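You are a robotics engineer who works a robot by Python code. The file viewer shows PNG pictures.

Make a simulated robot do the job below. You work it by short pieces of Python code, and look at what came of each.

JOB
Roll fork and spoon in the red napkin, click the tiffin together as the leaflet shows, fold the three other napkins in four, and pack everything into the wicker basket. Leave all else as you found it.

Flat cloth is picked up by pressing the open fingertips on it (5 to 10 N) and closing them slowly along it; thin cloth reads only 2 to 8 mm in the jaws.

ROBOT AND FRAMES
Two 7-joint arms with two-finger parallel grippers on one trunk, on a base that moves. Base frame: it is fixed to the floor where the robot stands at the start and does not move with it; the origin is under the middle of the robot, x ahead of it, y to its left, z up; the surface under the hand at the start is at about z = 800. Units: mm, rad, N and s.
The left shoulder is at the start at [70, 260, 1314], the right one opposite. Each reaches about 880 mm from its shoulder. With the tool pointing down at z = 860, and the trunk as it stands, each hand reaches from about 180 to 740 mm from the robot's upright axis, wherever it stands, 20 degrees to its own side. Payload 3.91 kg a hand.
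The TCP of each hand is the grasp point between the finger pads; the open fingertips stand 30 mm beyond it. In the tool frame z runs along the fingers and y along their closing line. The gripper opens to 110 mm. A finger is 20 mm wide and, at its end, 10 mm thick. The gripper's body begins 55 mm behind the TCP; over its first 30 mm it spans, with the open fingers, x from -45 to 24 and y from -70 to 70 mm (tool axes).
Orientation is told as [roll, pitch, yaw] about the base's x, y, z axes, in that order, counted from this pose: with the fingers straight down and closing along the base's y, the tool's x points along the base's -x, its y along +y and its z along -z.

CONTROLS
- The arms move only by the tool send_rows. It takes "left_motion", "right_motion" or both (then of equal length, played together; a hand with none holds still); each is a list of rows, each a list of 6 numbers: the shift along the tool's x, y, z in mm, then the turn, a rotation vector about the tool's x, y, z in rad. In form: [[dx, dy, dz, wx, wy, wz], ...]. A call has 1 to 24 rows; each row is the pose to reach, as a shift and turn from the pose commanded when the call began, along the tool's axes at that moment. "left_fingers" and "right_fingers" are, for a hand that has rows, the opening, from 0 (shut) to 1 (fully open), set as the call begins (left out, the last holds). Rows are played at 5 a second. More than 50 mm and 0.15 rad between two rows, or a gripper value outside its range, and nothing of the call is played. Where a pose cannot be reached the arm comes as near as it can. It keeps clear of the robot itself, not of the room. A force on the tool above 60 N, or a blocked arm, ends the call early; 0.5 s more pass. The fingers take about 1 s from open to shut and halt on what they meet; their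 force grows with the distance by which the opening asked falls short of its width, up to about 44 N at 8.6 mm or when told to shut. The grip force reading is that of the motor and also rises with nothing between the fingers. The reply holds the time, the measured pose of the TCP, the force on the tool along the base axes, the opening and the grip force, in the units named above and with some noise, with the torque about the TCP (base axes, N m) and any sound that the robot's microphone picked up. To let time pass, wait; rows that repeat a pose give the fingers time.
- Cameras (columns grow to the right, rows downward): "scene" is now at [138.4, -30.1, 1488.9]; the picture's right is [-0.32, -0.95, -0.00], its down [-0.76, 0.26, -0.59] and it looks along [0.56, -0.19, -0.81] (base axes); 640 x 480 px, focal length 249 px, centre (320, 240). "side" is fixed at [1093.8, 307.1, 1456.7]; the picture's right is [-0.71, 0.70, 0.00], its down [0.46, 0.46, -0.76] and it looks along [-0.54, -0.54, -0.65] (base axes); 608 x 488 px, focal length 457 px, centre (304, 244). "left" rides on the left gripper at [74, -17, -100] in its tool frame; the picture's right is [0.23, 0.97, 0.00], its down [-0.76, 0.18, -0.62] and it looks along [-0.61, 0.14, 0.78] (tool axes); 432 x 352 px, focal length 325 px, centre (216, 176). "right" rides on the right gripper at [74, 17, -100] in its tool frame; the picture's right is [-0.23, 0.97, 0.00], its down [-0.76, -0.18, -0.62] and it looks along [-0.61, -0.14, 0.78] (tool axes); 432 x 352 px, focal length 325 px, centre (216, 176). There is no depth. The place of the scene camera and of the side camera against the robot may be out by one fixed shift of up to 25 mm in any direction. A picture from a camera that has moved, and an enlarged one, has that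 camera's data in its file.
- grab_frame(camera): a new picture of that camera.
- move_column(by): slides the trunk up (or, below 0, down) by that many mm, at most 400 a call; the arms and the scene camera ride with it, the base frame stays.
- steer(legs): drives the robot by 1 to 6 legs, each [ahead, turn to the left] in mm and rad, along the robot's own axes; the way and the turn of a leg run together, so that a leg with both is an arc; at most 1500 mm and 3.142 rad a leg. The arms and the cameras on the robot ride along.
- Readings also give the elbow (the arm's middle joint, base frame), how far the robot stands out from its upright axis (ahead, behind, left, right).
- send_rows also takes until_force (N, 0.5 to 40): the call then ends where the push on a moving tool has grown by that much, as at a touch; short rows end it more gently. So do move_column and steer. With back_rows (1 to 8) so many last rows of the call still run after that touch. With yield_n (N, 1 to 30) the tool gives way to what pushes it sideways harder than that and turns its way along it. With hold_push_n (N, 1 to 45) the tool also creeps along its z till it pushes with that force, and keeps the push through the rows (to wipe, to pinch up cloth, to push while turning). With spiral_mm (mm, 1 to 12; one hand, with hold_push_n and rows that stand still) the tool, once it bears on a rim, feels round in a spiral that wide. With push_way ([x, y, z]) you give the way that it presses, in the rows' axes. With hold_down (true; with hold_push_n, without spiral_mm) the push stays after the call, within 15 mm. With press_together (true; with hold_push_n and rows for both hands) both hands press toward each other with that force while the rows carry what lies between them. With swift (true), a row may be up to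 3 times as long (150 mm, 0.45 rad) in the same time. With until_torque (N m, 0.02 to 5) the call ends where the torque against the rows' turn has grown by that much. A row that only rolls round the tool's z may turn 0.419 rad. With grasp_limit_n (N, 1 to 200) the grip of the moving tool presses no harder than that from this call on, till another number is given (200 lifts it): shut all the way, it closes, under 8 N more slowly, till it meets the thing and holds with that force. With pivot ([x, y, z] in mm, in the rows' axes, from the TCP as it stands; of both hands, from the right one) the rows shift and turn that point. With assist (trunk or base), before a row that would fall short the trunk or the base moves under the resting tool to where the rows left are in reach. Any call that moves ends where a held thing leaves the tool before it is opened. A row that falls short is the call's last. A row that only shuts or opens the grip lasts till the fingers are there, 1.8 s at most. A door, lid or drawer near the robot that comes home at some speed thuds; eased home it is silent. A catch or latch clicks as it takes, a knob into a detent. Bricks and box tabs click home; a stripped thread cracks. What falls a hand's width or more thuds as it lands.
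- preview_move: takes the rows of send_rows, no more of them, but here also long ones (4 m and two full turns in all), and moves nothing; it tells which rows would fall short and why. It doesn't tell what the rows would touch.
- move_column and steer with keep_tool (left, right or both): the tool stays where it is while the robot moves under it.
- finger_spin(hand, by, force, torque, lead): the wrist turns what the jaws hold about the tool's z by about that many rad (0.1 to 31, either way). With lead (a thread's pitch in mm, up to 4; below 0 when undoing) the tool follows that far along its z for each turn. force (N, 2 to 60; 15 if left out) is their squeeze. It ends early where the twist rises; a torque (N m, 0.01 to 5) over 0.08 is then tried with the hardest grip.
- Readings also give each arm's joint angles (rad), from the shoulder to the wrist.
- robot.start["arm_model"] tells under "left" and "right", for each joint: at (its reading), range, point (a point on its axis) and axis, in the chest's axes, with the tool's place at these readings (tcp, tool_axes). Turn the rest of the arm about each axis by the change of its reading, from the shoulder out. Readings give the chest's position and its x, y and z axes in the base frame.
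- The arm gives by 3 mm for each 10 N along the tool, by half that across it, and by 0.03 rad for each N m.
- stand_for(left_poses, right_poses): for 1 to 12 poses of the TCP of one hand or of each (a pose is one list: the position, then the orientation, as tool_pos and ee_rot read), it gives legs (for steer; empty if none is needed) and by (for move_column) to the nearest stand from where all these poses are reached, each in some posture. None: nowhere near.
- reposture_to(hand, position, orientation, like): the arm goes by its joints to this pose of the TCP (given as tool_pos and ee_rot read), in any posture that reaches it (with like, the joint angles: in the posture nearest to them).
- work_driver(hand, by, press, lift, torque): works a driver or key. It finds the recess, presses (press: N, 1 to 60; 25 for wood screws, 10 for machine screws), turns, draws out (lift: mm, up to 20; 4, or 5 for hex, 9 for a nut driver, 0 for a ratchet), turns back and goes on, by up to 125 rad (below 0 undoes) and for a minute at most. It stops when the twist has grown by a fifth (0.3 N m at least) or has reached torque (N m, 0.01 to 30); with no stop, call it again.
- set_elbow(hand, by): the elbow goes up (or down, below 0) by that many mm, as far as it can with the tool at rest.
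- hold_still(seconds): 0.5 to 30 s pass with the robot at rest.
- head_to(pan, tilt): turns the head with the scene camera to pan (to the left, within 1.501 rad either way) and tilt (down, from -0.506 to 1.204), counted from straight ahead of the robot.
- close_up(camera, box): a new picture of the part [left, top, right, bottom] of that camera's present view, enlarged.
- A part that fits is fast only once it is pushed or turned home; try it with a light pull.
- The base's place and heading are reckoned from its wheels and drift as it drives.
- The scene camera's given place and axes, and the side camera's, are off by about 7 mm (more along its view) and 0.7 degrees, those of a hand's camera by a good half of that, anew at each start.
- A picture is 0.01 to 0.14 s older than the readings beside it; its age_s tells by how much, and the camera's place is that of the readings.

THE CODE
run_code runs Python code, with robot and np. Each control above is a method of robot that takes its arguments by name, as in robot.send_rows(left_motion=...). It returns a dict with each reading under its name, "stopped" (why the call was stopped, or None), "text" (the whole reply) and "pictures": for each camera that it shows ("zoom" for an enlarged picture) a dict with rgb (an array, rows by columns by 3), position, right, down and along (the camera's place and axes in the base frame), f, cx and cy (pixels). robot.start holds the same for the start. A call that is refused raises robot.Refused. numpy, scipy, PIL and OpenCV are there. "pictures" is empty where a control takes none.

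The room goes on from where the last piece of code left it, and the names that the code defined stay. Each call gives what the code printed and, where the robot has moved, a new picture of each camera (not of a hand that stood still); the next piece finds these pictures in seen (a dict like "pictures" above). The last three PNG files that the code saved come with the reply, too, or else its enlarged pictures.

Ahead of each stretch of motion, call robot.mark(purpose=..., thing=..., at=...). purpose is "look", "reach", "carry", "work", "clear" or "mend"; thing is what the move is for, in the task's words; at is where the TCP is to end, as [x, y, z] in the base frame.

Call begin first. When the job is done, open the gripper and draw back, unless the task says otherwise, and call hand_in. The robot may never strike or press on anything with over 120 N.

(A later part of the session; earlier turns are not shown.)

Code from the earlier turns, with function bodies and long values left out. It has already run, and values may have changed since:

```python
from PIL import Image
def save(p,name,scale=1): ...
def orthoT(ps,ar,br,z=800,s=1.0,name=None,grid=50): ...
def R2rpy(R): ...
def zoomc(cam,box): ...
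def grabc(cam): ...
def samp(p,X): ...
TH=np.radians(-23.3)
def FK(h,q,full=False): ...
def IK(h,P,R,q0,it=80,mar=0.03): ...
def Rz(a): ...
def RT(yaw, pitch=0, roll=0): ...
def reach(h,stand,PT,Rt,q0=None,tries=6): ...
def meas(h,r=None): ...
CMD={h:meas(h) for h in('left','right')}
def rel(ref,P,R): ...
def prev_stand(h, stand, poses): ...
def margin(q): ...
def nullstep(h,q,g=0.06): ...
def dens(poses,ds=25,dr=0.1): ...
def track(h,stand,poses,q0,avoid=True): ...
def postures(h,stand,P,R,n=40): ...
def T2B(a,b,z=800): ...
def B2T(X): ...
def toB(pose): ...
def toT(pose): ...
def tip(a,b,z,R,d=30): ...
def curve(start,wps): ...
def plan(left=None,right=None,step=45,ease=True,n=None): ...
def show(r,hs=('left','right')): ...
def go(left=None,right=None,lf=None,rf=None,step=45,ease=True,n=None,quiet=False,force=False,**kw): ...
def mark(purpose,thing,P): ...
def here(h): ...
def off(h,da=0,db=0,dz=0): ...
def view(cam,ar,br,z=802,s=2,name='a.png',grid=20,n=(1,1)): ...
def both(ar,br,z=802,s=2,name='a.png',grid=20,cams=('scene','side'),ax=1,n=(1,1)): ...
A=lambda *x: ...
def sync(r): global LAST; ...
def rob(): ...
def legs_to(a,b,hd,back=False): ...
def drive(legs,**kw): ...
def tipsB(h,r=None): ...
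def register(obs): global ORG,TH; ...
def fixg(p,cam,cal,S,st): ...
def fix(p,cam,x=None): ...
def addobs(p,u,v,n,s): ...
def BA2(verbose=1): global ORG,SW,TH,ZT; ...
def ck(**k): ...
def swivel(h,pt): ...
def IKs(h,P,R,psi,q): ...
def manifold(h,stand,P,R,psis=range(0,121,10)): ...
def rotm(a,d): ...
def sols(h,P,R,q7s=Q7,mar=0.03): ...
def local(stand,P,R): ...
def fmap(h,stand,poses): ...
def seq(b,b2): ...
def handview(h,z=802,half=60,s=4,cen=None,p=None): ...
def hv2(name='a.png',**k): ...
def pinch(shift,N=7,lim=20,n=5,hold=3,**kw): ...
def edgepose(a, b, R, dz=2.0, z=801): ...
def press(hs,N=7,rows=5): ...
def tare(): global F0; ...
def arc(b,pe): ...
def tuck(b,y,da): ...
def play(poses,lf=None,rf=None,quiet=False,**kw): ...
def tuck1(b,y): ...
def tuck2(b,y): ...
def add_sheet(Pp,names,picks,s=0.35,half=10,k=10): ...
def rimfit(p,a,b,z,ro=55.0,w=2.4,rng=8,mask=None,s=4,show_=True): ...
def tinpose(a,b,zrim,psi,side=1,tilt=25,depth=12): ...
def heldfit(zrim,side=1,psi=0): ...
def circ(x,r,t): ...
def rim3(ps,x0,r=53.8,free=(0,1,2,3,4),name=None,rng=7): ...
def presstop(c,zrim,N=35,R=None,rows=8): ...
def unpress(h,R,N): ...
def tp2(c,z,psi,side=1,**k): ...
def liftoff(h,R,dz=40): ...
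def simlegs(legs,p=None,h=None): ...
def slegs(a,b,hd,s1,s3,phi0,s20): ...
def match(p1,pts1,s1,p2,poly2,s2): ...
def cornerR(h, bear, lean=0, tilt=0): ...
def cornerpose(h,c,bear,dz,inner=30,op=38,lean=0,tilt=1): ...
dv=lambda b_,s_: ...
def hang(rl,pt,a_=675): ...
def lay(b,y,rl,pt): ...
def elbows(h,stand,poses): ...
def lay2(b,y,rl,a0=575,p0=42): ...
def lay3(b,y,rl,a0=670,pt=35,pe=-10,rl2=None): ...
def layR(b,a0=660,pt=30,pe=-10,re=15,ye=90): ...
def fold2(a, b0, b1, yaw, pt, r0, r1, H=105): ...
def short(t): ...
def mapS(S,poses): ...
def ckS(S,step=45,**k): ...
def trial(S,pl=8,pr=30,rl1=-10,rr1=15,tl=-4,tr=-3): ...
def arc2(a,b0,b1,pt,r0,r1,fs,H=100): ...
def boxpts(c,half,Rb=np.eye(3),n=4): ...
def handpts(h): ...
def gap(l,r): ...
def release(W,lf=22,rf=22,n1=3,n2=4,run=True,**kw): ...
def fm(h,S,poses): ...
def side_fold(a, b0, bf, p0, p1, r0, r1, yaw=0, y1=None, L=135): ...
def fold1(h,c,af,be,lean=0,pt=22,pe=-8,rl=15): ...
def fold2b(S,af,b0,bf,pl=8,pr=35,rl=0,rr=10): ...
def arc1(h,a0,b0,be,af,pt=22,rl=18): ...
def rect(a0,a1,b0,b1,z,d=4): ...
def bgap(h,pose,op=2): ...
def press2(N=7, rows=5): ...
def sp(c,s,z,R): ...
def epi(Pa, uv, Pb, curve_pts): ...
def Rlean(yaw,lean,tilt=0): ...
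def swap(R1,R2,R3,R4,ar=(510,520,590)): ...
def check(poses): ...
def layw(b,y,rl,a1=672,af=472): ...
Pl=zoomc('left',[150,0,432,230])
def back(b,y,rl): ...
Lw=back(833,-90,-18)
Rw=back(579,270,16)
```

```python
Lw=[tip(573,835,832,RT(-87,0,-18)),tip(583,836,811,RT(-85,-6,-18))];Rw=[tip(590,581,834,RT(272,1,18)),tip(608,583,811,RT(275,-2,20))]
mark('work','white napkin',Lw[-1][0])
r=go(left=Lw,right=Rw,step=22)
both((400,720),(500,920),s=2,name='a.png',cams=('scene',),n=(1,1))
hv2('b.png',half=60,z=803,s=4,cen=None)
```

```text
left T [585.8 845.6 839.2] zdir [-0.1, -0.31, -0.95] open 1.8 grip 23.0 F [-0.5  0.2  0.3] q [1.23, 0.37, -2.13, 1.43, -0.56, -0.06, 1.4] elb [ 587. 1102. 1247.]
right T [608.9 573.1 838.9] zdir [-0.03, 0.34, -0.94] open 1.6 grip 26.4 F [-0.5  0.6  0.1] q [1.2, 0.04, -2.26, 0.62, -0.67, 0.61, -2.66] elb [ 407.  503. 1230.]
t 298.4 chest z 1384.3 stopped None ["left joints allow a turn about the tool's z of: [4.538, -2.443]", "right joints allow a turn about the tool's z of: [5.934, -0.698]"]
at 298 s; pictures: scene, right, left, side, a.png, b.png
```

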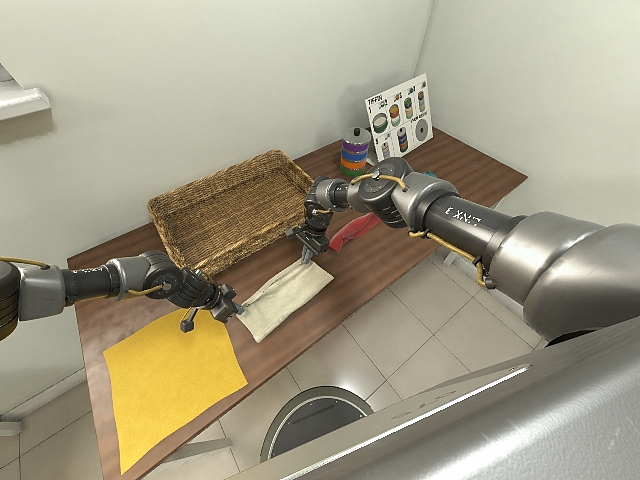

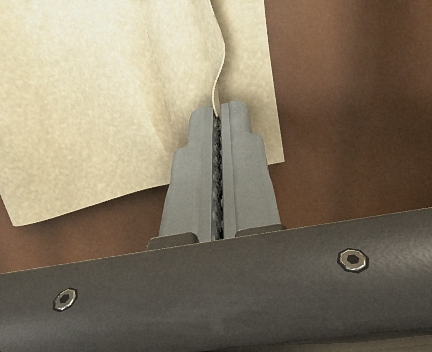

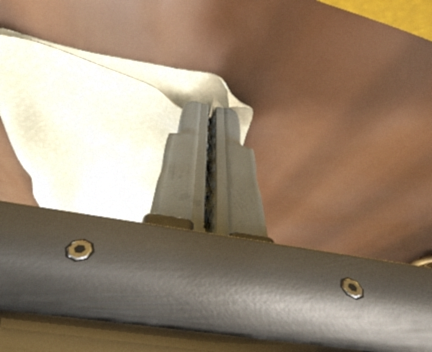

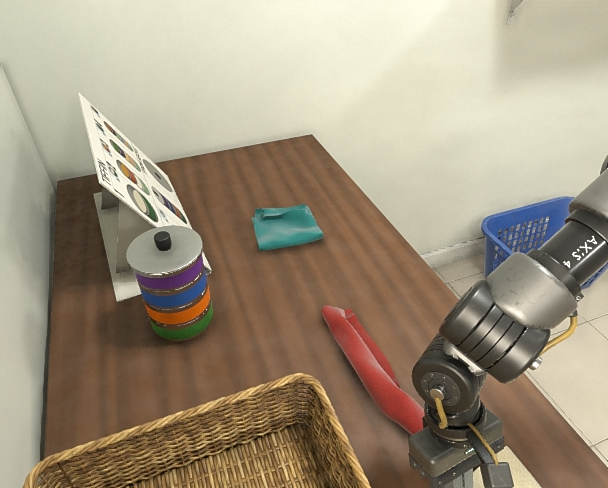

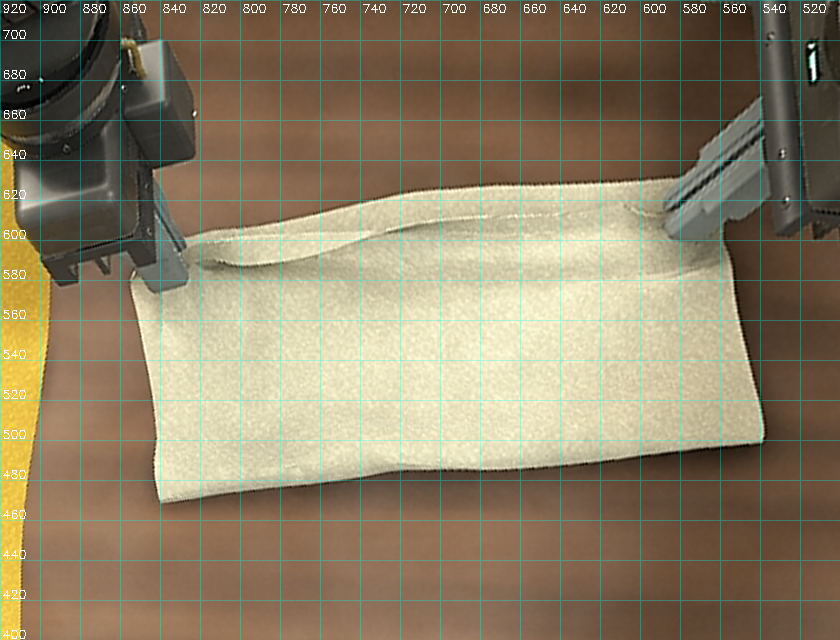

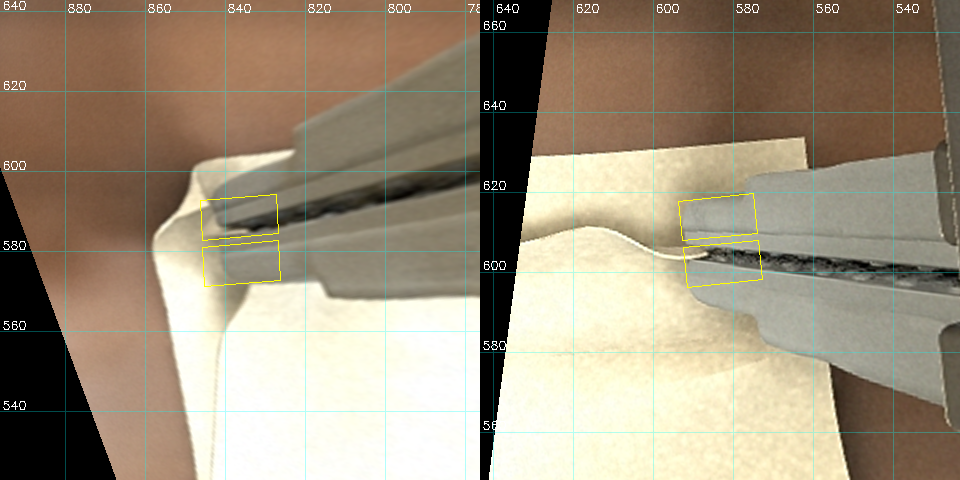

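```python
ang=5.5;ux=A(np.cos(np.radians(ang)),np.sin(np.radians(ang)))
W=dict(left=[tip(591,837,812,RT(-85,-4,-18)),tip(603,839,820,RT(-85,0,-18)),tip(604,840,858,RT(-95,4,-12))],right=[tip(616,583,812,RT(275,0,20)),tip(628,583,820,RT(275,4,20)),tip(620,592,858,RT(265,10,16))])
def RS(yaw,pt,rl,an): return Rz(np.radians(an))@RT(yaw,pt,rl)
def fold2c(c0,c1,yaw,p0,p1,r0,r1,an,H=95):
    c0=A(*c0);c1=A(*c1);g=[edgepose(*c0,RS(yaw,p0,r0,an),42),edgepose(*c0,RS(yaw,p0,r0,an),3)]
    return g,[edgepose(*(c0+(c1-c0)*f),RS(yaw,p0+(p1-p0)*f,r0+(r1-r0)*f,an),z) for f,z in((.08,32),(.26,H*.84),(.5,H),(.76,H*.6),(1,13))]
for p1,rl,pr in((4,-12,30),(8,-18,32),(8,-24,32)):
    lg,la=fold2c((575,842),(602,584),-180,1,p1,-4,rl,ang);rg,ra=fold2c((488,834),(516,566),180,pr,pr+p1,-3,15,ang)
    print(p1,rl,pr,'gap',min(gap(l,r) for l,r in zip(lg+la,rg+ra)),'basket',min(bgap('left',x,34) for x in lg+la),'grip',short(check(plan(left=W['left']+lg,right=W['right']+rg))),'| all',short(check(plan(left=W['left']+lg+la,right=W['right']+rg+ra))))
```

```text
4 -12 30 gap 16.6 basket 51 grip OK | all l:21, 22 joint 2 at its end (1 is at  5.0
8 -18 32 gap 21.6 basket 60 grip OK | all OK
8 -24 32 gap 21.6 basket 58 grip OK | all OK
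at 298 s; pictures: scene, side
```

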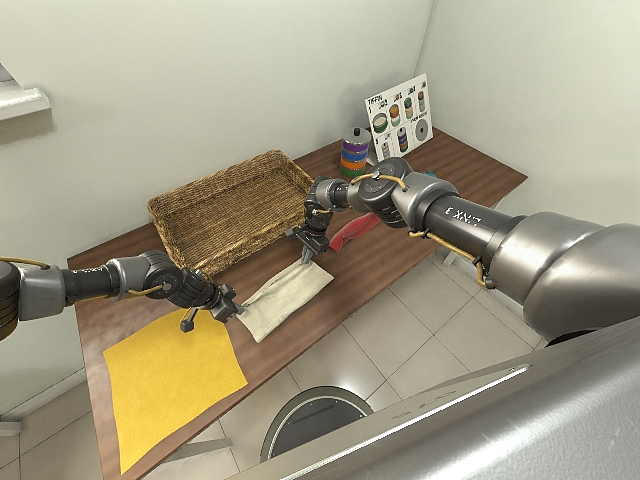

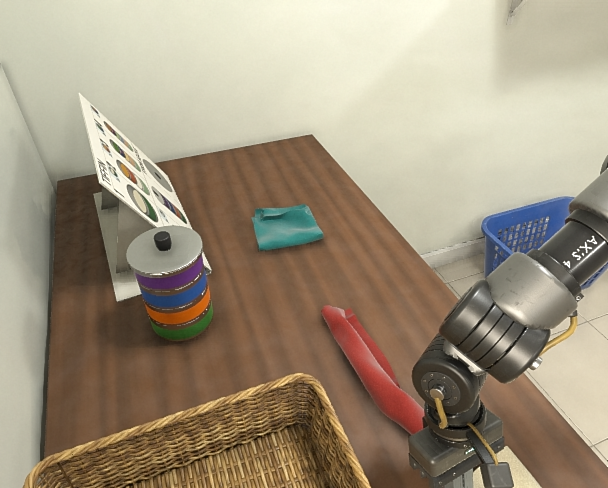

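```python
mark('clear','white napkin',W['left'][-1][0])
r=release(W,20,20,quiet=True)
RL=RS(-180,0,-4,ang);RR=RS(180,35,-3,ang)
Lw=[tip(598,842,858,RT(-135,2,-8)),tip(587,844,848,RL)];Rw=[tip(530,690,866,RT(225,28,6)),edgepose(487,834,RR,45)]
ps=plan(left=Lw,right=Rw);g_=[gap(l,r) for l,r in zip(ps['left'],ps['right'])];print(min(g_),g_[-1],min(bgap('left',toT(x),34) for x in ps['left']))
mark('reach','white napkin',Lw[-1][0])
if min(g_)>25: r=go(left=Lw,right=Rw,lf=38,rf=34)
hv2('b.png',half=60,z=804,s=4)
both((400,720),(500,920),s=2,name='a.png',cams=('scene',),n=(1,1))
```

```text
OK [199.6, 199.9, 200.1, 201.4, 194.1, 183.5, 169.7]
43.5 43.5 68
left T [587.1 846.1 878.2] zdir [0.01, -0.07, -1.0] open 37.8 grip 0.0 F [-0.2  0.2  0.2] q [1.36, 0.24, -2.18, 1.53, -0.83, -0.19, 0.11] elb [ 598. 1049. 1290.]
right T [477.5 834.6 875.1] zdir [0.57, 0.01, -0.82] open 33.6 grip 0.1 F [ 0.   0.2 -0.1] q [0.77, 0.0, -1.72, 1.61, -0.72, -1.34, -1.05] elb [ 331.  550. 1110.]
t 303.0 chest z 1384.3 stopped None ["left joints allow a turn about the tool's z of: [3.316, -3.316]", "right joints allow a turn about the tool's z of: [4.363, -2.967]"]
at 303 s; pictures: scene, right, left, side, b.png, a.png
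```

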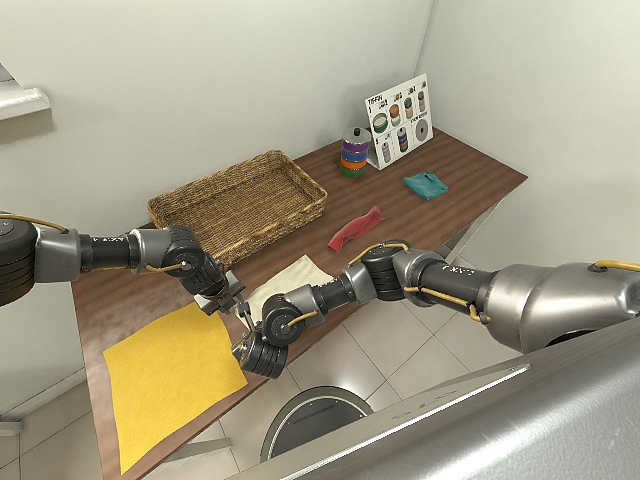

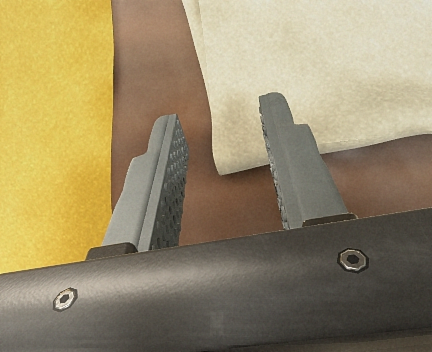

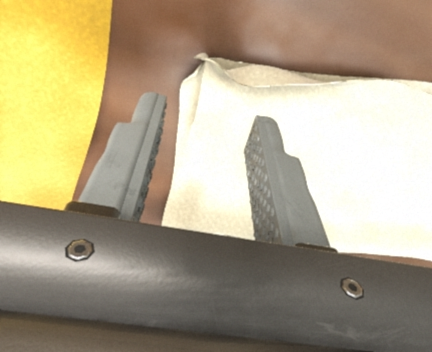

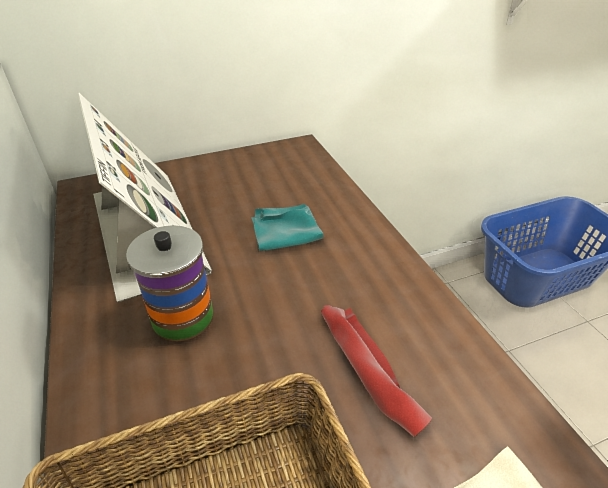

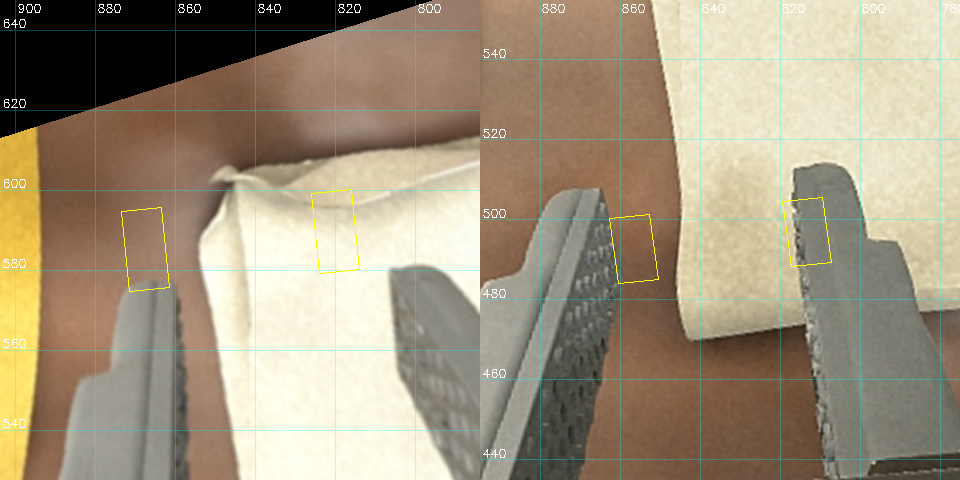

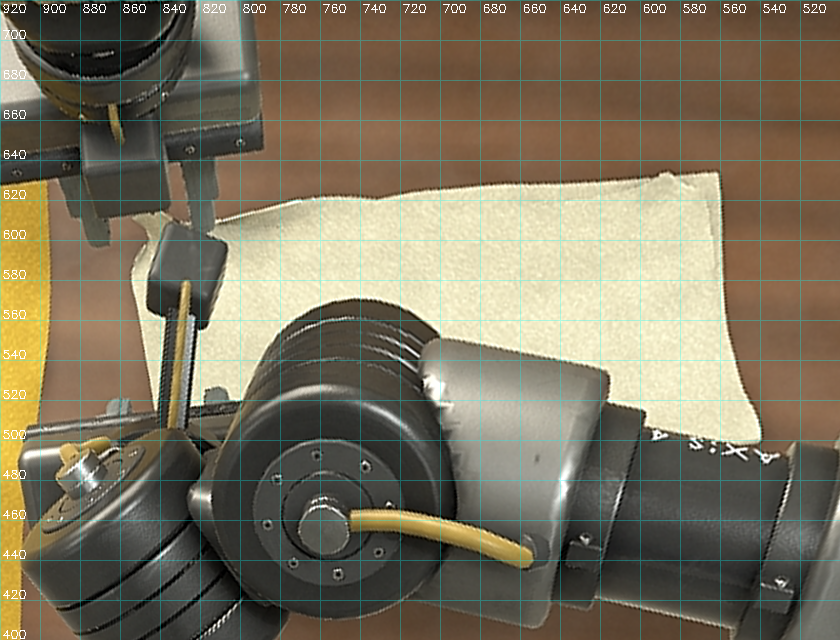

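```python
tare()
Lw=[tip(582,840,820,RL),tip(582,840,804,RL)];Rw=[edgepose(488,837,RR,18),edgepose(488,837,RR,3)]
print(gap(Lw[-1],Rw[-1]))
mark('reach','white napkin',Lw[-1][0])
r=go(left=Lw,right=Rw,lf=42,rf=34,step=20,quiet=True)
r=press2(8)
hv2('a.png',half=45,z=803,s=6)
```

```text
37.7
left T [581.4 841.8 832.2] zdir [0.01, -0.07, -1.0] open 42.0 grip 0.0 F [0.7 1.  7.9] q [1.25, 0.21, -2.17, 1.39, -0.8, -0.2, 0.03] elb [ 585. 1038. 1250.]
right T [480.9 838.4 831.3] zdir [0.58, 0.02, -0.82] open 33.6 grip 0.0 F [-4.  -1.3  8.4] q [0.84, -0.06, -1.94, 1.46, -0.52, -1.2, -1.03] elb [ 348.  566. 1124.]
t 305.5 chest z 1383.8 stopped None ["left joints allow a turn about the tool's z of: [3.142, -3.665]", "right joints allow a turn about the tool's z of: [3.665, -1.571]"]
{'left': [0.21, 0.06, 0.0], 'right': [0.05, 0.0, -0.02]}
at 306 s; pictures: scene, right, left, side, a.png
```

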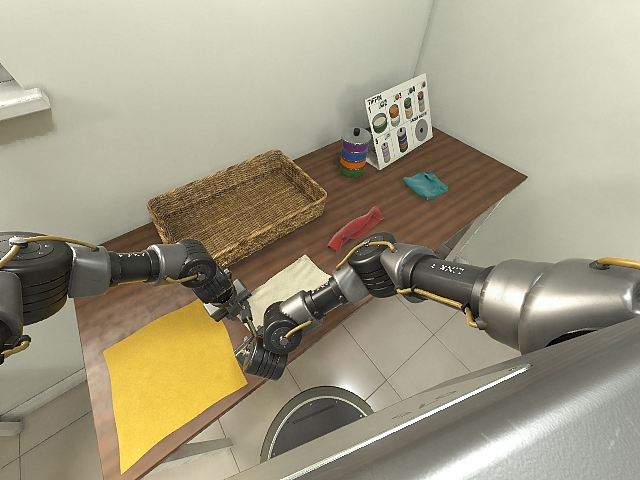

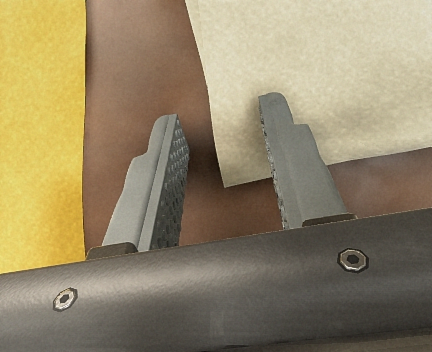

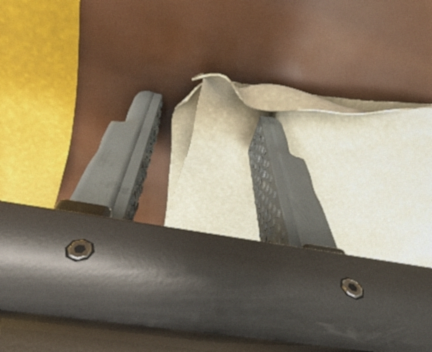

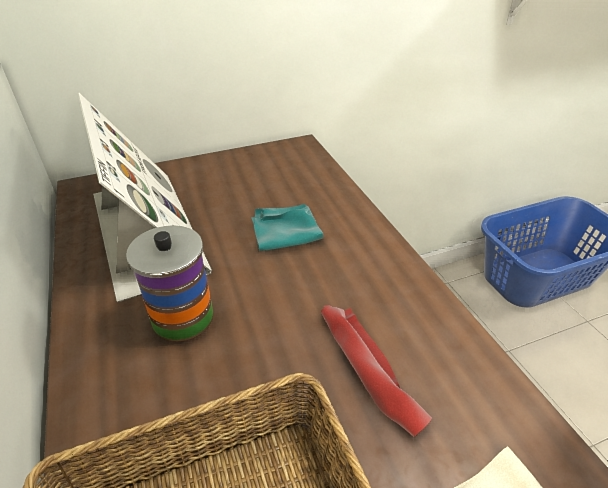

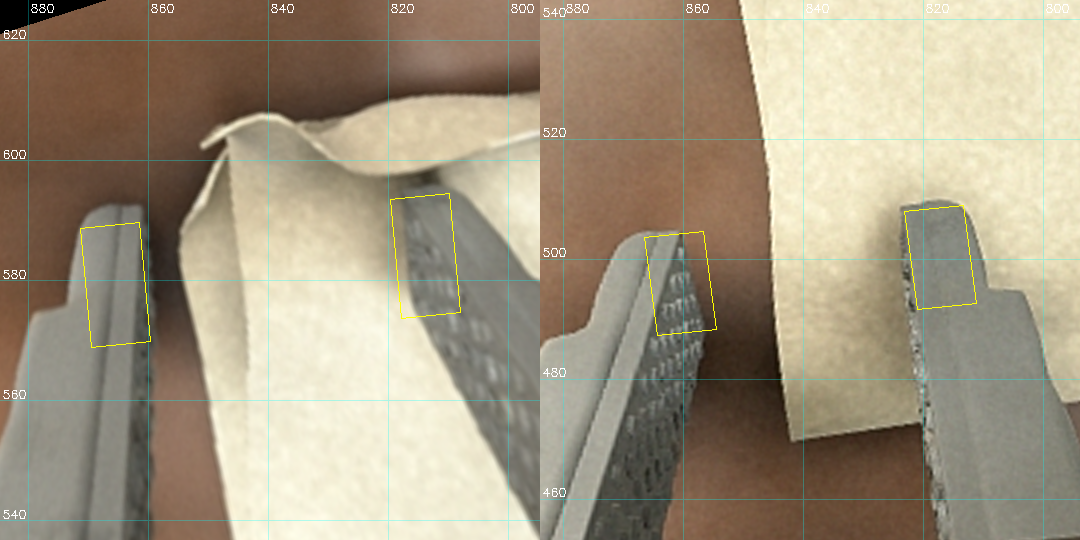

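```python
mark('work','white napkin',off('left',0,-19)[0])
r=pinch({'left':(1.8,-19),'right':(1.4,-15)},7,lim=30,n=6,hold=2)
Image.fromarray(np.hstack([zoomc('left',[120,20,320,183])['rgb'],zoomc('right',[120,40,320,203])['rgb']])).resize((1728,704)).save('a.png')
```

```text
left T [582.4 822.5 831.8] zdir [0.01, -0.08, -1.0] open 2.2 grip 44.3 F [-0.3  0.1  5.3] q [1.25, 0.17, -2.15, 1.34, -0.8, -0.18, 0.02] elb [ 581. 1023. 1247.]
right T [485.7 823.8 831.5] zdir [0.58, 0.01, -0.81] open 10.6 grip 23.6 F [0.  1.3 9.3] q [0.86, -0.03, -1.96, 1.48, -0.5, -1.19, -1.03] elb [ 350.  554. 1128.]
t 307.6 chest z 1383.7 stopped None ["left joints allow a turn about the tool's z of: [3.142, -5.585]", "right joints allow a turn about the tool's z of: [3.84, -1.745]"]
at 308 s; pictures: scene, right, left, side, a.png
```

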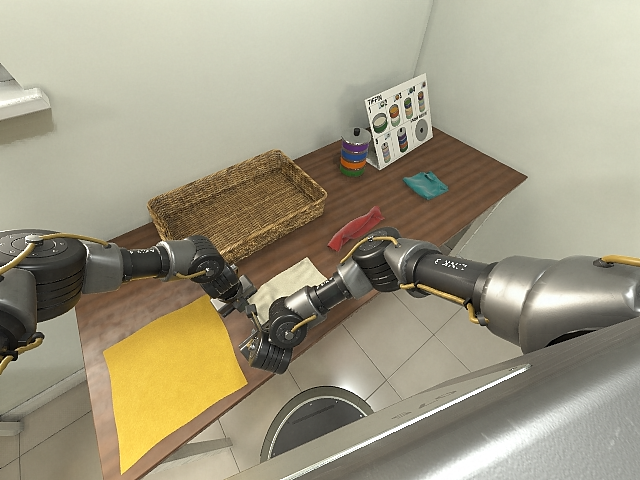

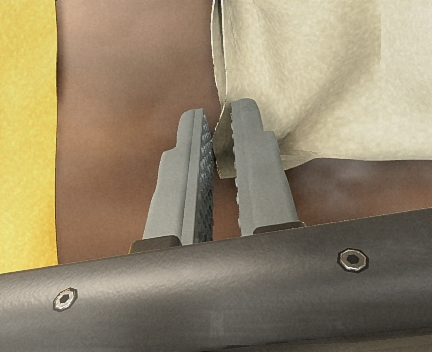

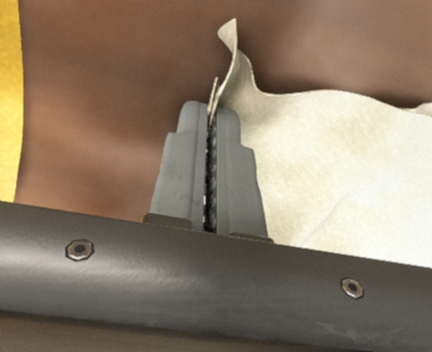

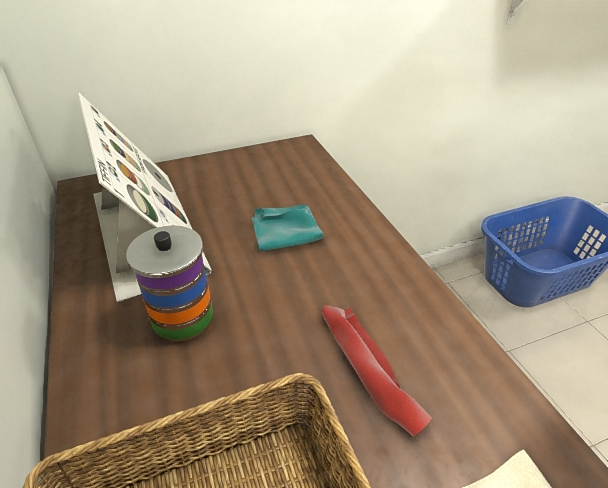

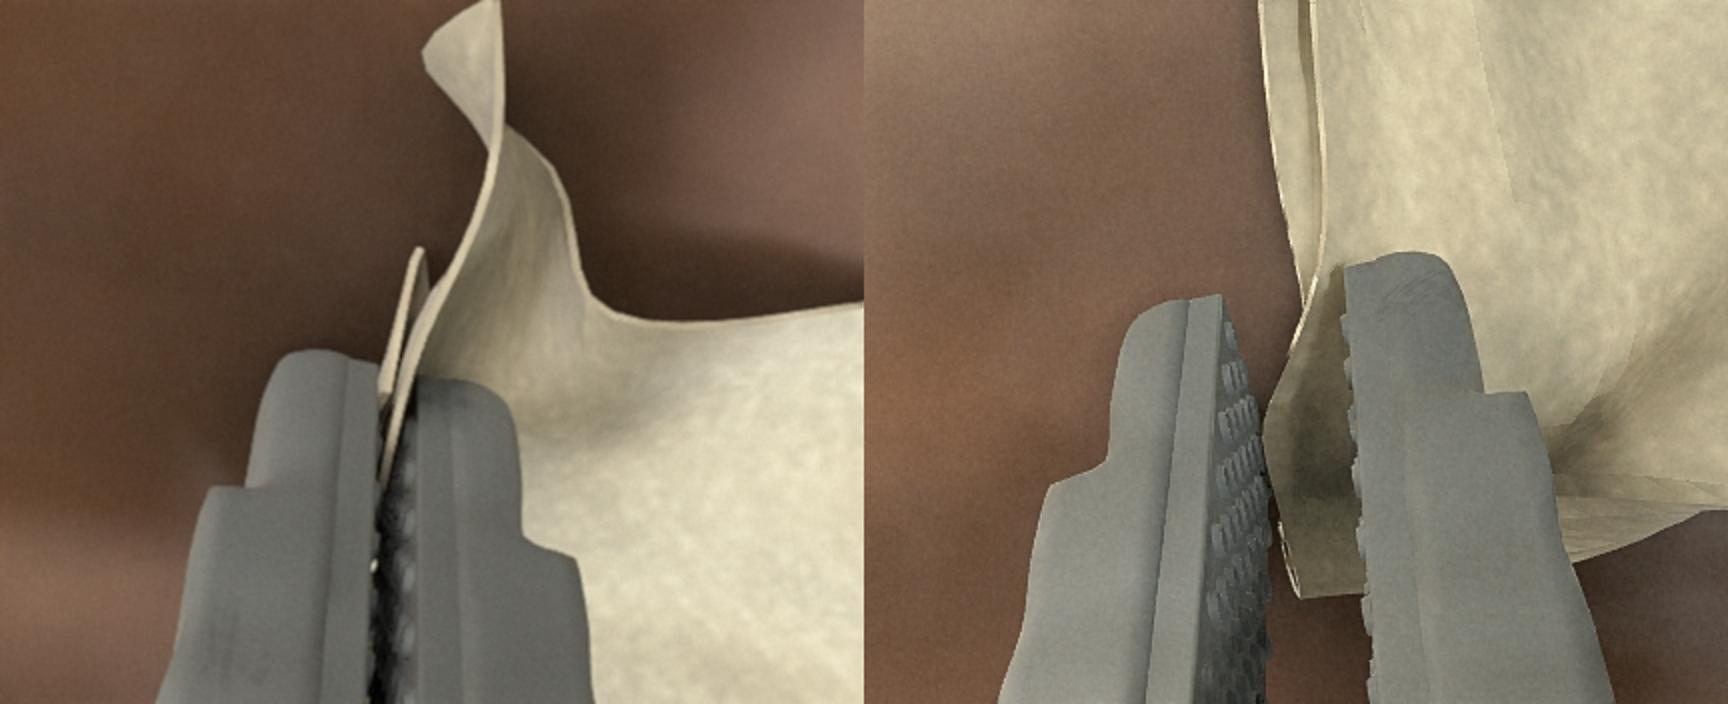

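```python
ps={'right':[CMD['right']]*3}
r=play(ps,rf=0,grasp_limit_n=200)
save(zoomc('right',[120,40,320,203]),'a.png',2)
```

```text
right T [486.  823.7 832.3] zdir [0.58, 0.01, -0.81] open 7.6 grip 44.1 F [ 0.4  1.  10.9] q [0.86, -0.03, -1.95, 1.48, -0.5, -1.2, -1.03] elb [ 351.  555. 1128.]
t 308.3 chest z 1383.7 stopped None ["right joints allow a turn about the tool's z of: [3.84, -1.745]"]
at 309 s; pictures: scene, right, side, a.png
```

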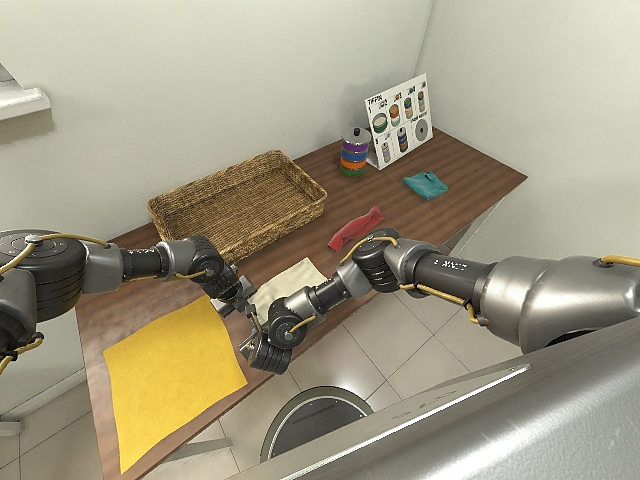

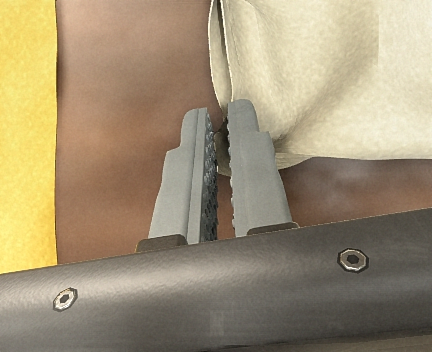

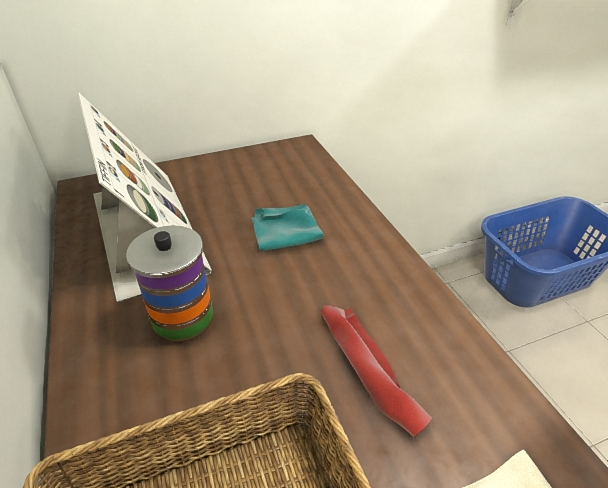

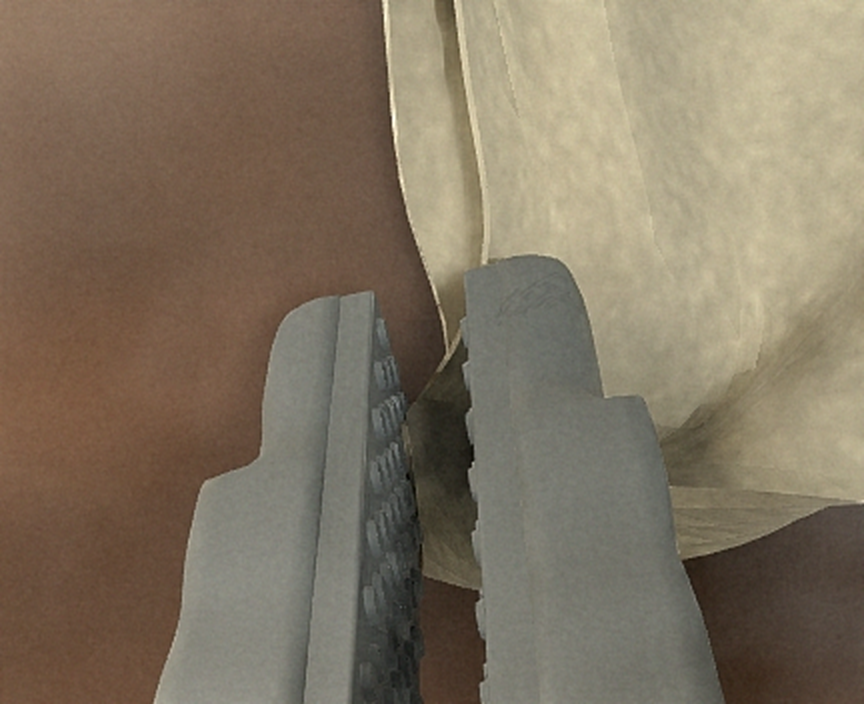

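```python
for h,R in(('left',RL),('right',RR)): CMD[h]=(meas(h)[0]-A(0,0,2),Rz(TH)@R)
tL=here('left')[0]+30*RL[:,2];tR=here('right')[0]+30*RR[:,2];print(tL,tR)
ax_=A(np.sin(np.radians(ang)),-np.cos(np.radians(ang)),0)   # along the strip, toward its right end
def pos2(s,z,pl,rl,rr,sR=None,dzR=0):
    sR=s if sR is None else sR
    return tip(*(A(tL[0],tL[1],801)+s*ax_+A(0,0,z)),RS(-180,pl,rl,ang)),tip(*(A(tR[0],tR[1],807)+sR*ax_+A(0,0,z+dzR)),RS(180,35+pl*.6,rr,ang))
P_=[pos2(14,30,0,-4,-2),pos2(42,66,1,-5,0)]
mark('work','white napkin',P_[-1][0][0])
r=go(left=[x[0] for x in P_],right=[x[1] for x in P_],step=22)
Image.fromarray(np.hstack([grabc('left')['rgb'],grabc('right')['rgb']])).resize((1728,704)).save('a.png')
```

```text
[582.3 820.5 799.8] [503.2 824.1 805.8]
left T [586.5 781.6 897.5] zdir [0.02, -0.09, -1.0] open 2.4 grip 27.4 F [-2.9  0.5  0.1] q [1.36, 0.12, -2.07, 1.42, -0.93, -0.16, 0.13] elb [ 589. 1002. 1288.]
right T [490.  779.6 896. ] zdir [0.58, 0.05, -0.81] open 2.0 grip 43.8 F [ 2.7 -0.1 -0.1] q [0.86, 0.15, -1.71, 1.76, -0.74, -1.25, -1.0] elb [ 336.  488. 1133.]
t 310.1 chest z 1383.6 stopped None ["left joints allow a turn about the tool's z of: [3.316, -3.142]", "right joints allow a turn about the tool's z of: [4.363, -3.142]"]
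at 310 s; pictures: scene, right, left, side, a.png
```

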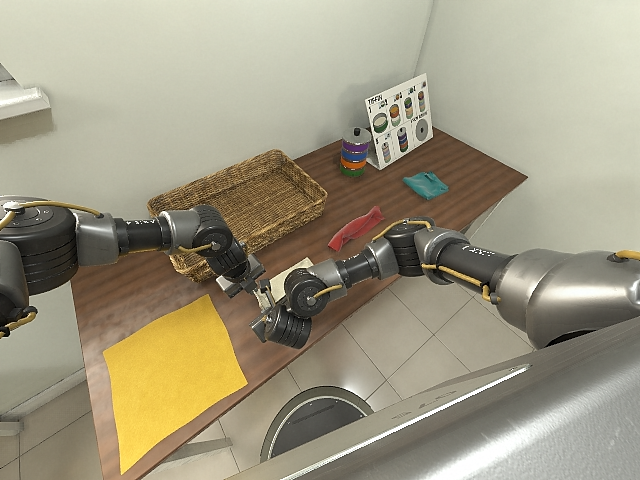

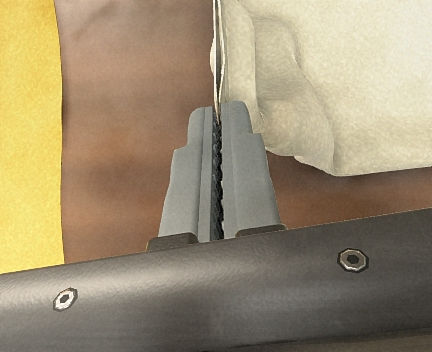

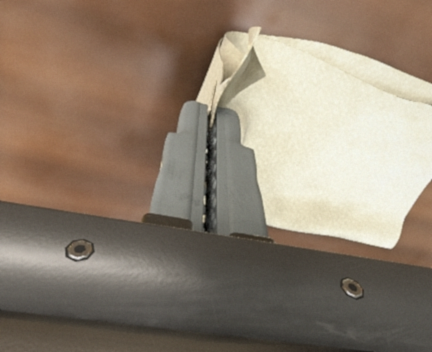

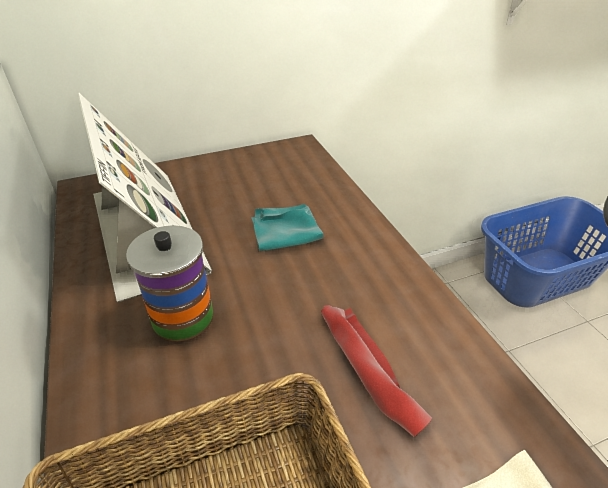

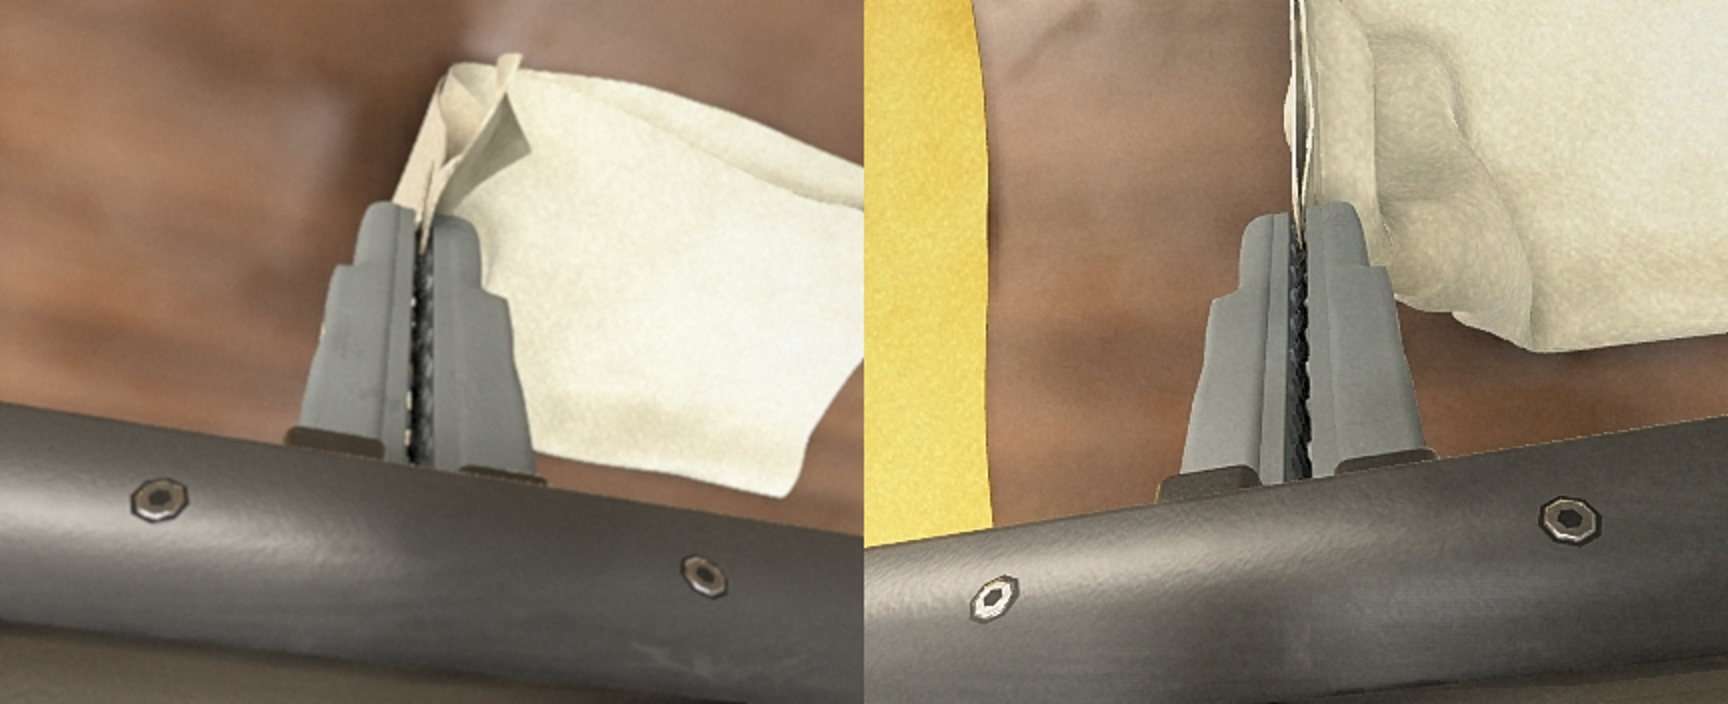

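```python
def pos3(f,z,pl,rl,rr,eL=(609,586),eR=(533,564)):
    an=ang+8*f;l=tL[:2]+(A(*eL)-tL[:2])*f;q=tR[:2]+A(1.5,0)+(A(*eR)-tR[:2]-A(1.5,0))*f
    return tip(l[0],l[1],801+z,RS(-180,pl,rl,an)),tip(q[0],q[1],807+z,RS(180,35+pl*.6,rr,an))
P_=[pos3(.33,88,2,-6,3),pos3(.52,90,4,-9,8),pos3(.78,55,6,-14,14)];E_=pos3(1,14,8,-18,18)
ps=plan(left=[x[0] for x in P_+[E_]],right=[x[1] for x in P_+[E_]],step=24);print(short(check(ps)),min(gap(l,r) for l,r in zip(ps['left'],ps['right'])),[round(float(np.linalg.norm((l[0]+30*l[1][:,2])-(r[0]+30*r[1][:,2])))) for l,r in zip(ps['left'],ps['right'])])
mark('work','white napkin',P_[-1][0][0])
if short(check(ps))=='OK':
    r=go(left=[x[0] for x in P_],right=[x[1] for x in P_],step=24)
    both((440,700),(500,780),s=3,name='a.png',cams=('scene',),n=(1,1))
    hv2('b.png',half=100,z=803,s=3,cen=(565,620))
```

```text
OK 26.7 [79, 78, 77, 77, 78, 78, 78, 78, 78, 79, 79, 79]
left T [597.4 643.3 884.7] zdir [0.15, -0.22, -0.96] open 2.4 grip 26.7 F [-0.3 -0.   0.2] q [1.26, -0.17, -2.05, 0.99, -0.83, -0.18, 0.16] elb [ 535.  903. 1259.]
right T [508.8 612.1 884. ] zdir [0.57, 0.31, -0.76] open 2.0 grip 43.9 F [0.  0.4 0. ] q [0.99, 0.63, -1.9, 1.78, -0.1, -0.58, -1.45] elb [ 265.  331. 1198.]
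t 313.0 chest z 1384.0 stopped None ["left joints allow a turn about the tool's z of: [3.491, -4.363]", "right joints allow a turn about the tool's z of: [5.585, -1.745]"]
at 313 s; pictures: scene, right, left, side, a.png, b.png
```

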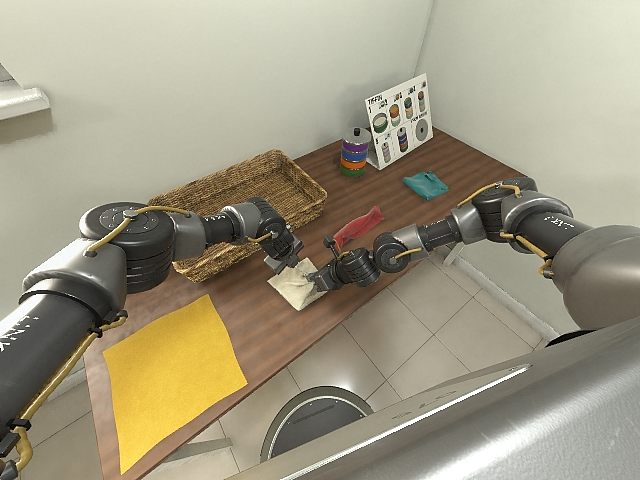

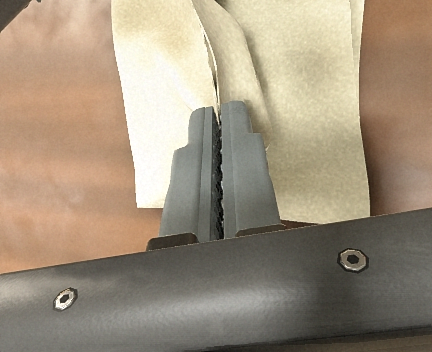

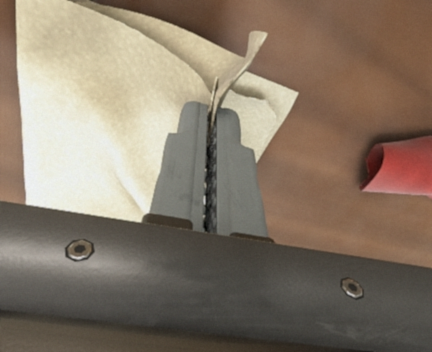

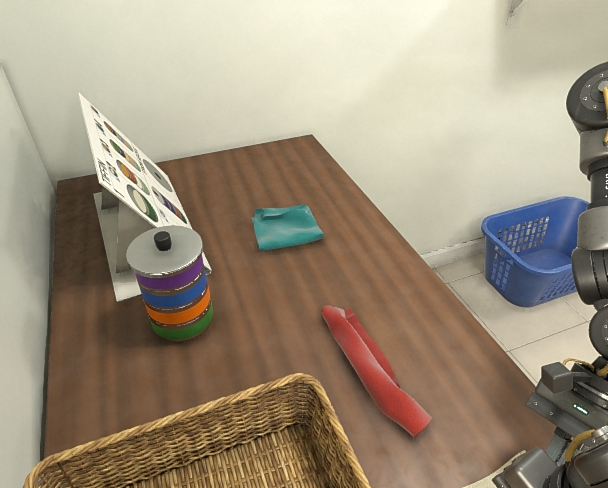

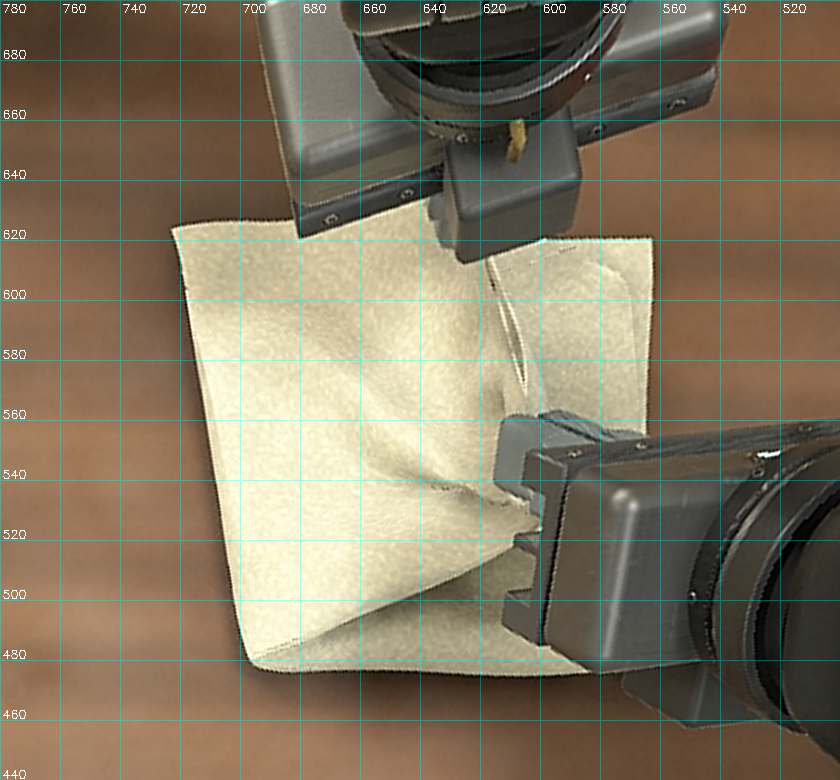

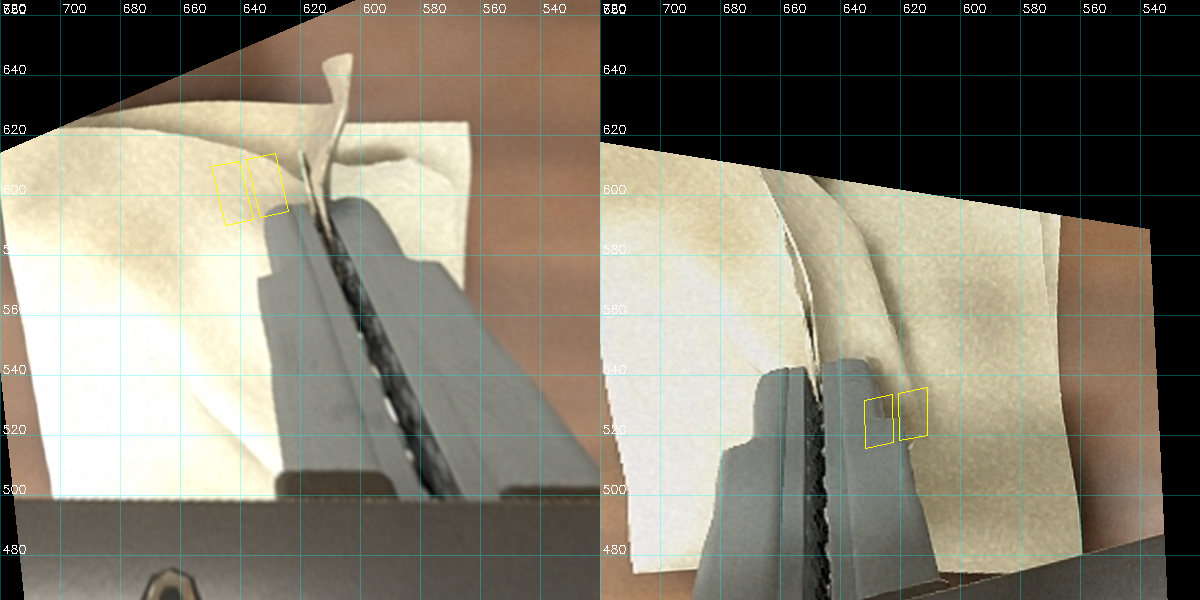

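```python
Lw=[tip(597,610,835,RS(-180,7,-16,8)),tip(593,590,815,RS(-180,7,-18,5))];Rw=[tip(519,596,841,RS(180,39,16,8)),tip(514.5,581,820,RS(180,39,18,5))]
ps=plan(left=Lw,right=Rw,step=22);print(short(check(ps)),[gap(l,r) for l,r in zip(ps['left'],ps['right'])])
mark('work','white napkin',Lw[-1][0])
r=go(left=Lw,right=Rw,step=22)
both((440,700),(500,780),s=3,name='a.png',cams=('scene',),n=(1,1))
hv2('b.png',half=70,z=805,s=4)
```

```text
OK [45.8, 47.7, 50.7, 52.1]
left T [589.  598.7 844.2] zdir [0.15, -0.3, -0.94] open 2.4 grip 26.9 F [-1.1 -0.1  0.6] q [1.14, -0.31, -2.13, 0.67, -0.67, -0.06, -0.04] elb [ 489.  866. 1222.]
right T [496.5 572.3 842. ] zdir [0.61, 0.29, -0.74] open 2.0 grip 44.4 F [0.8 0.8 0.2] q [0.88, 0.68, -1.9, 1.66, 0.05, -0.47, -1.47] elb [ 231.  325. 1176.]
t 314.5 chest z 1384.0 stopped None ["left joints allow a turn about the tool's z of: [3.316, -3.665]", "right joints allow a turn about the tool's z of: [5.76, -1.745]"]
at 315 s; pictures: scene, right, left, side, a.png, b.png
```

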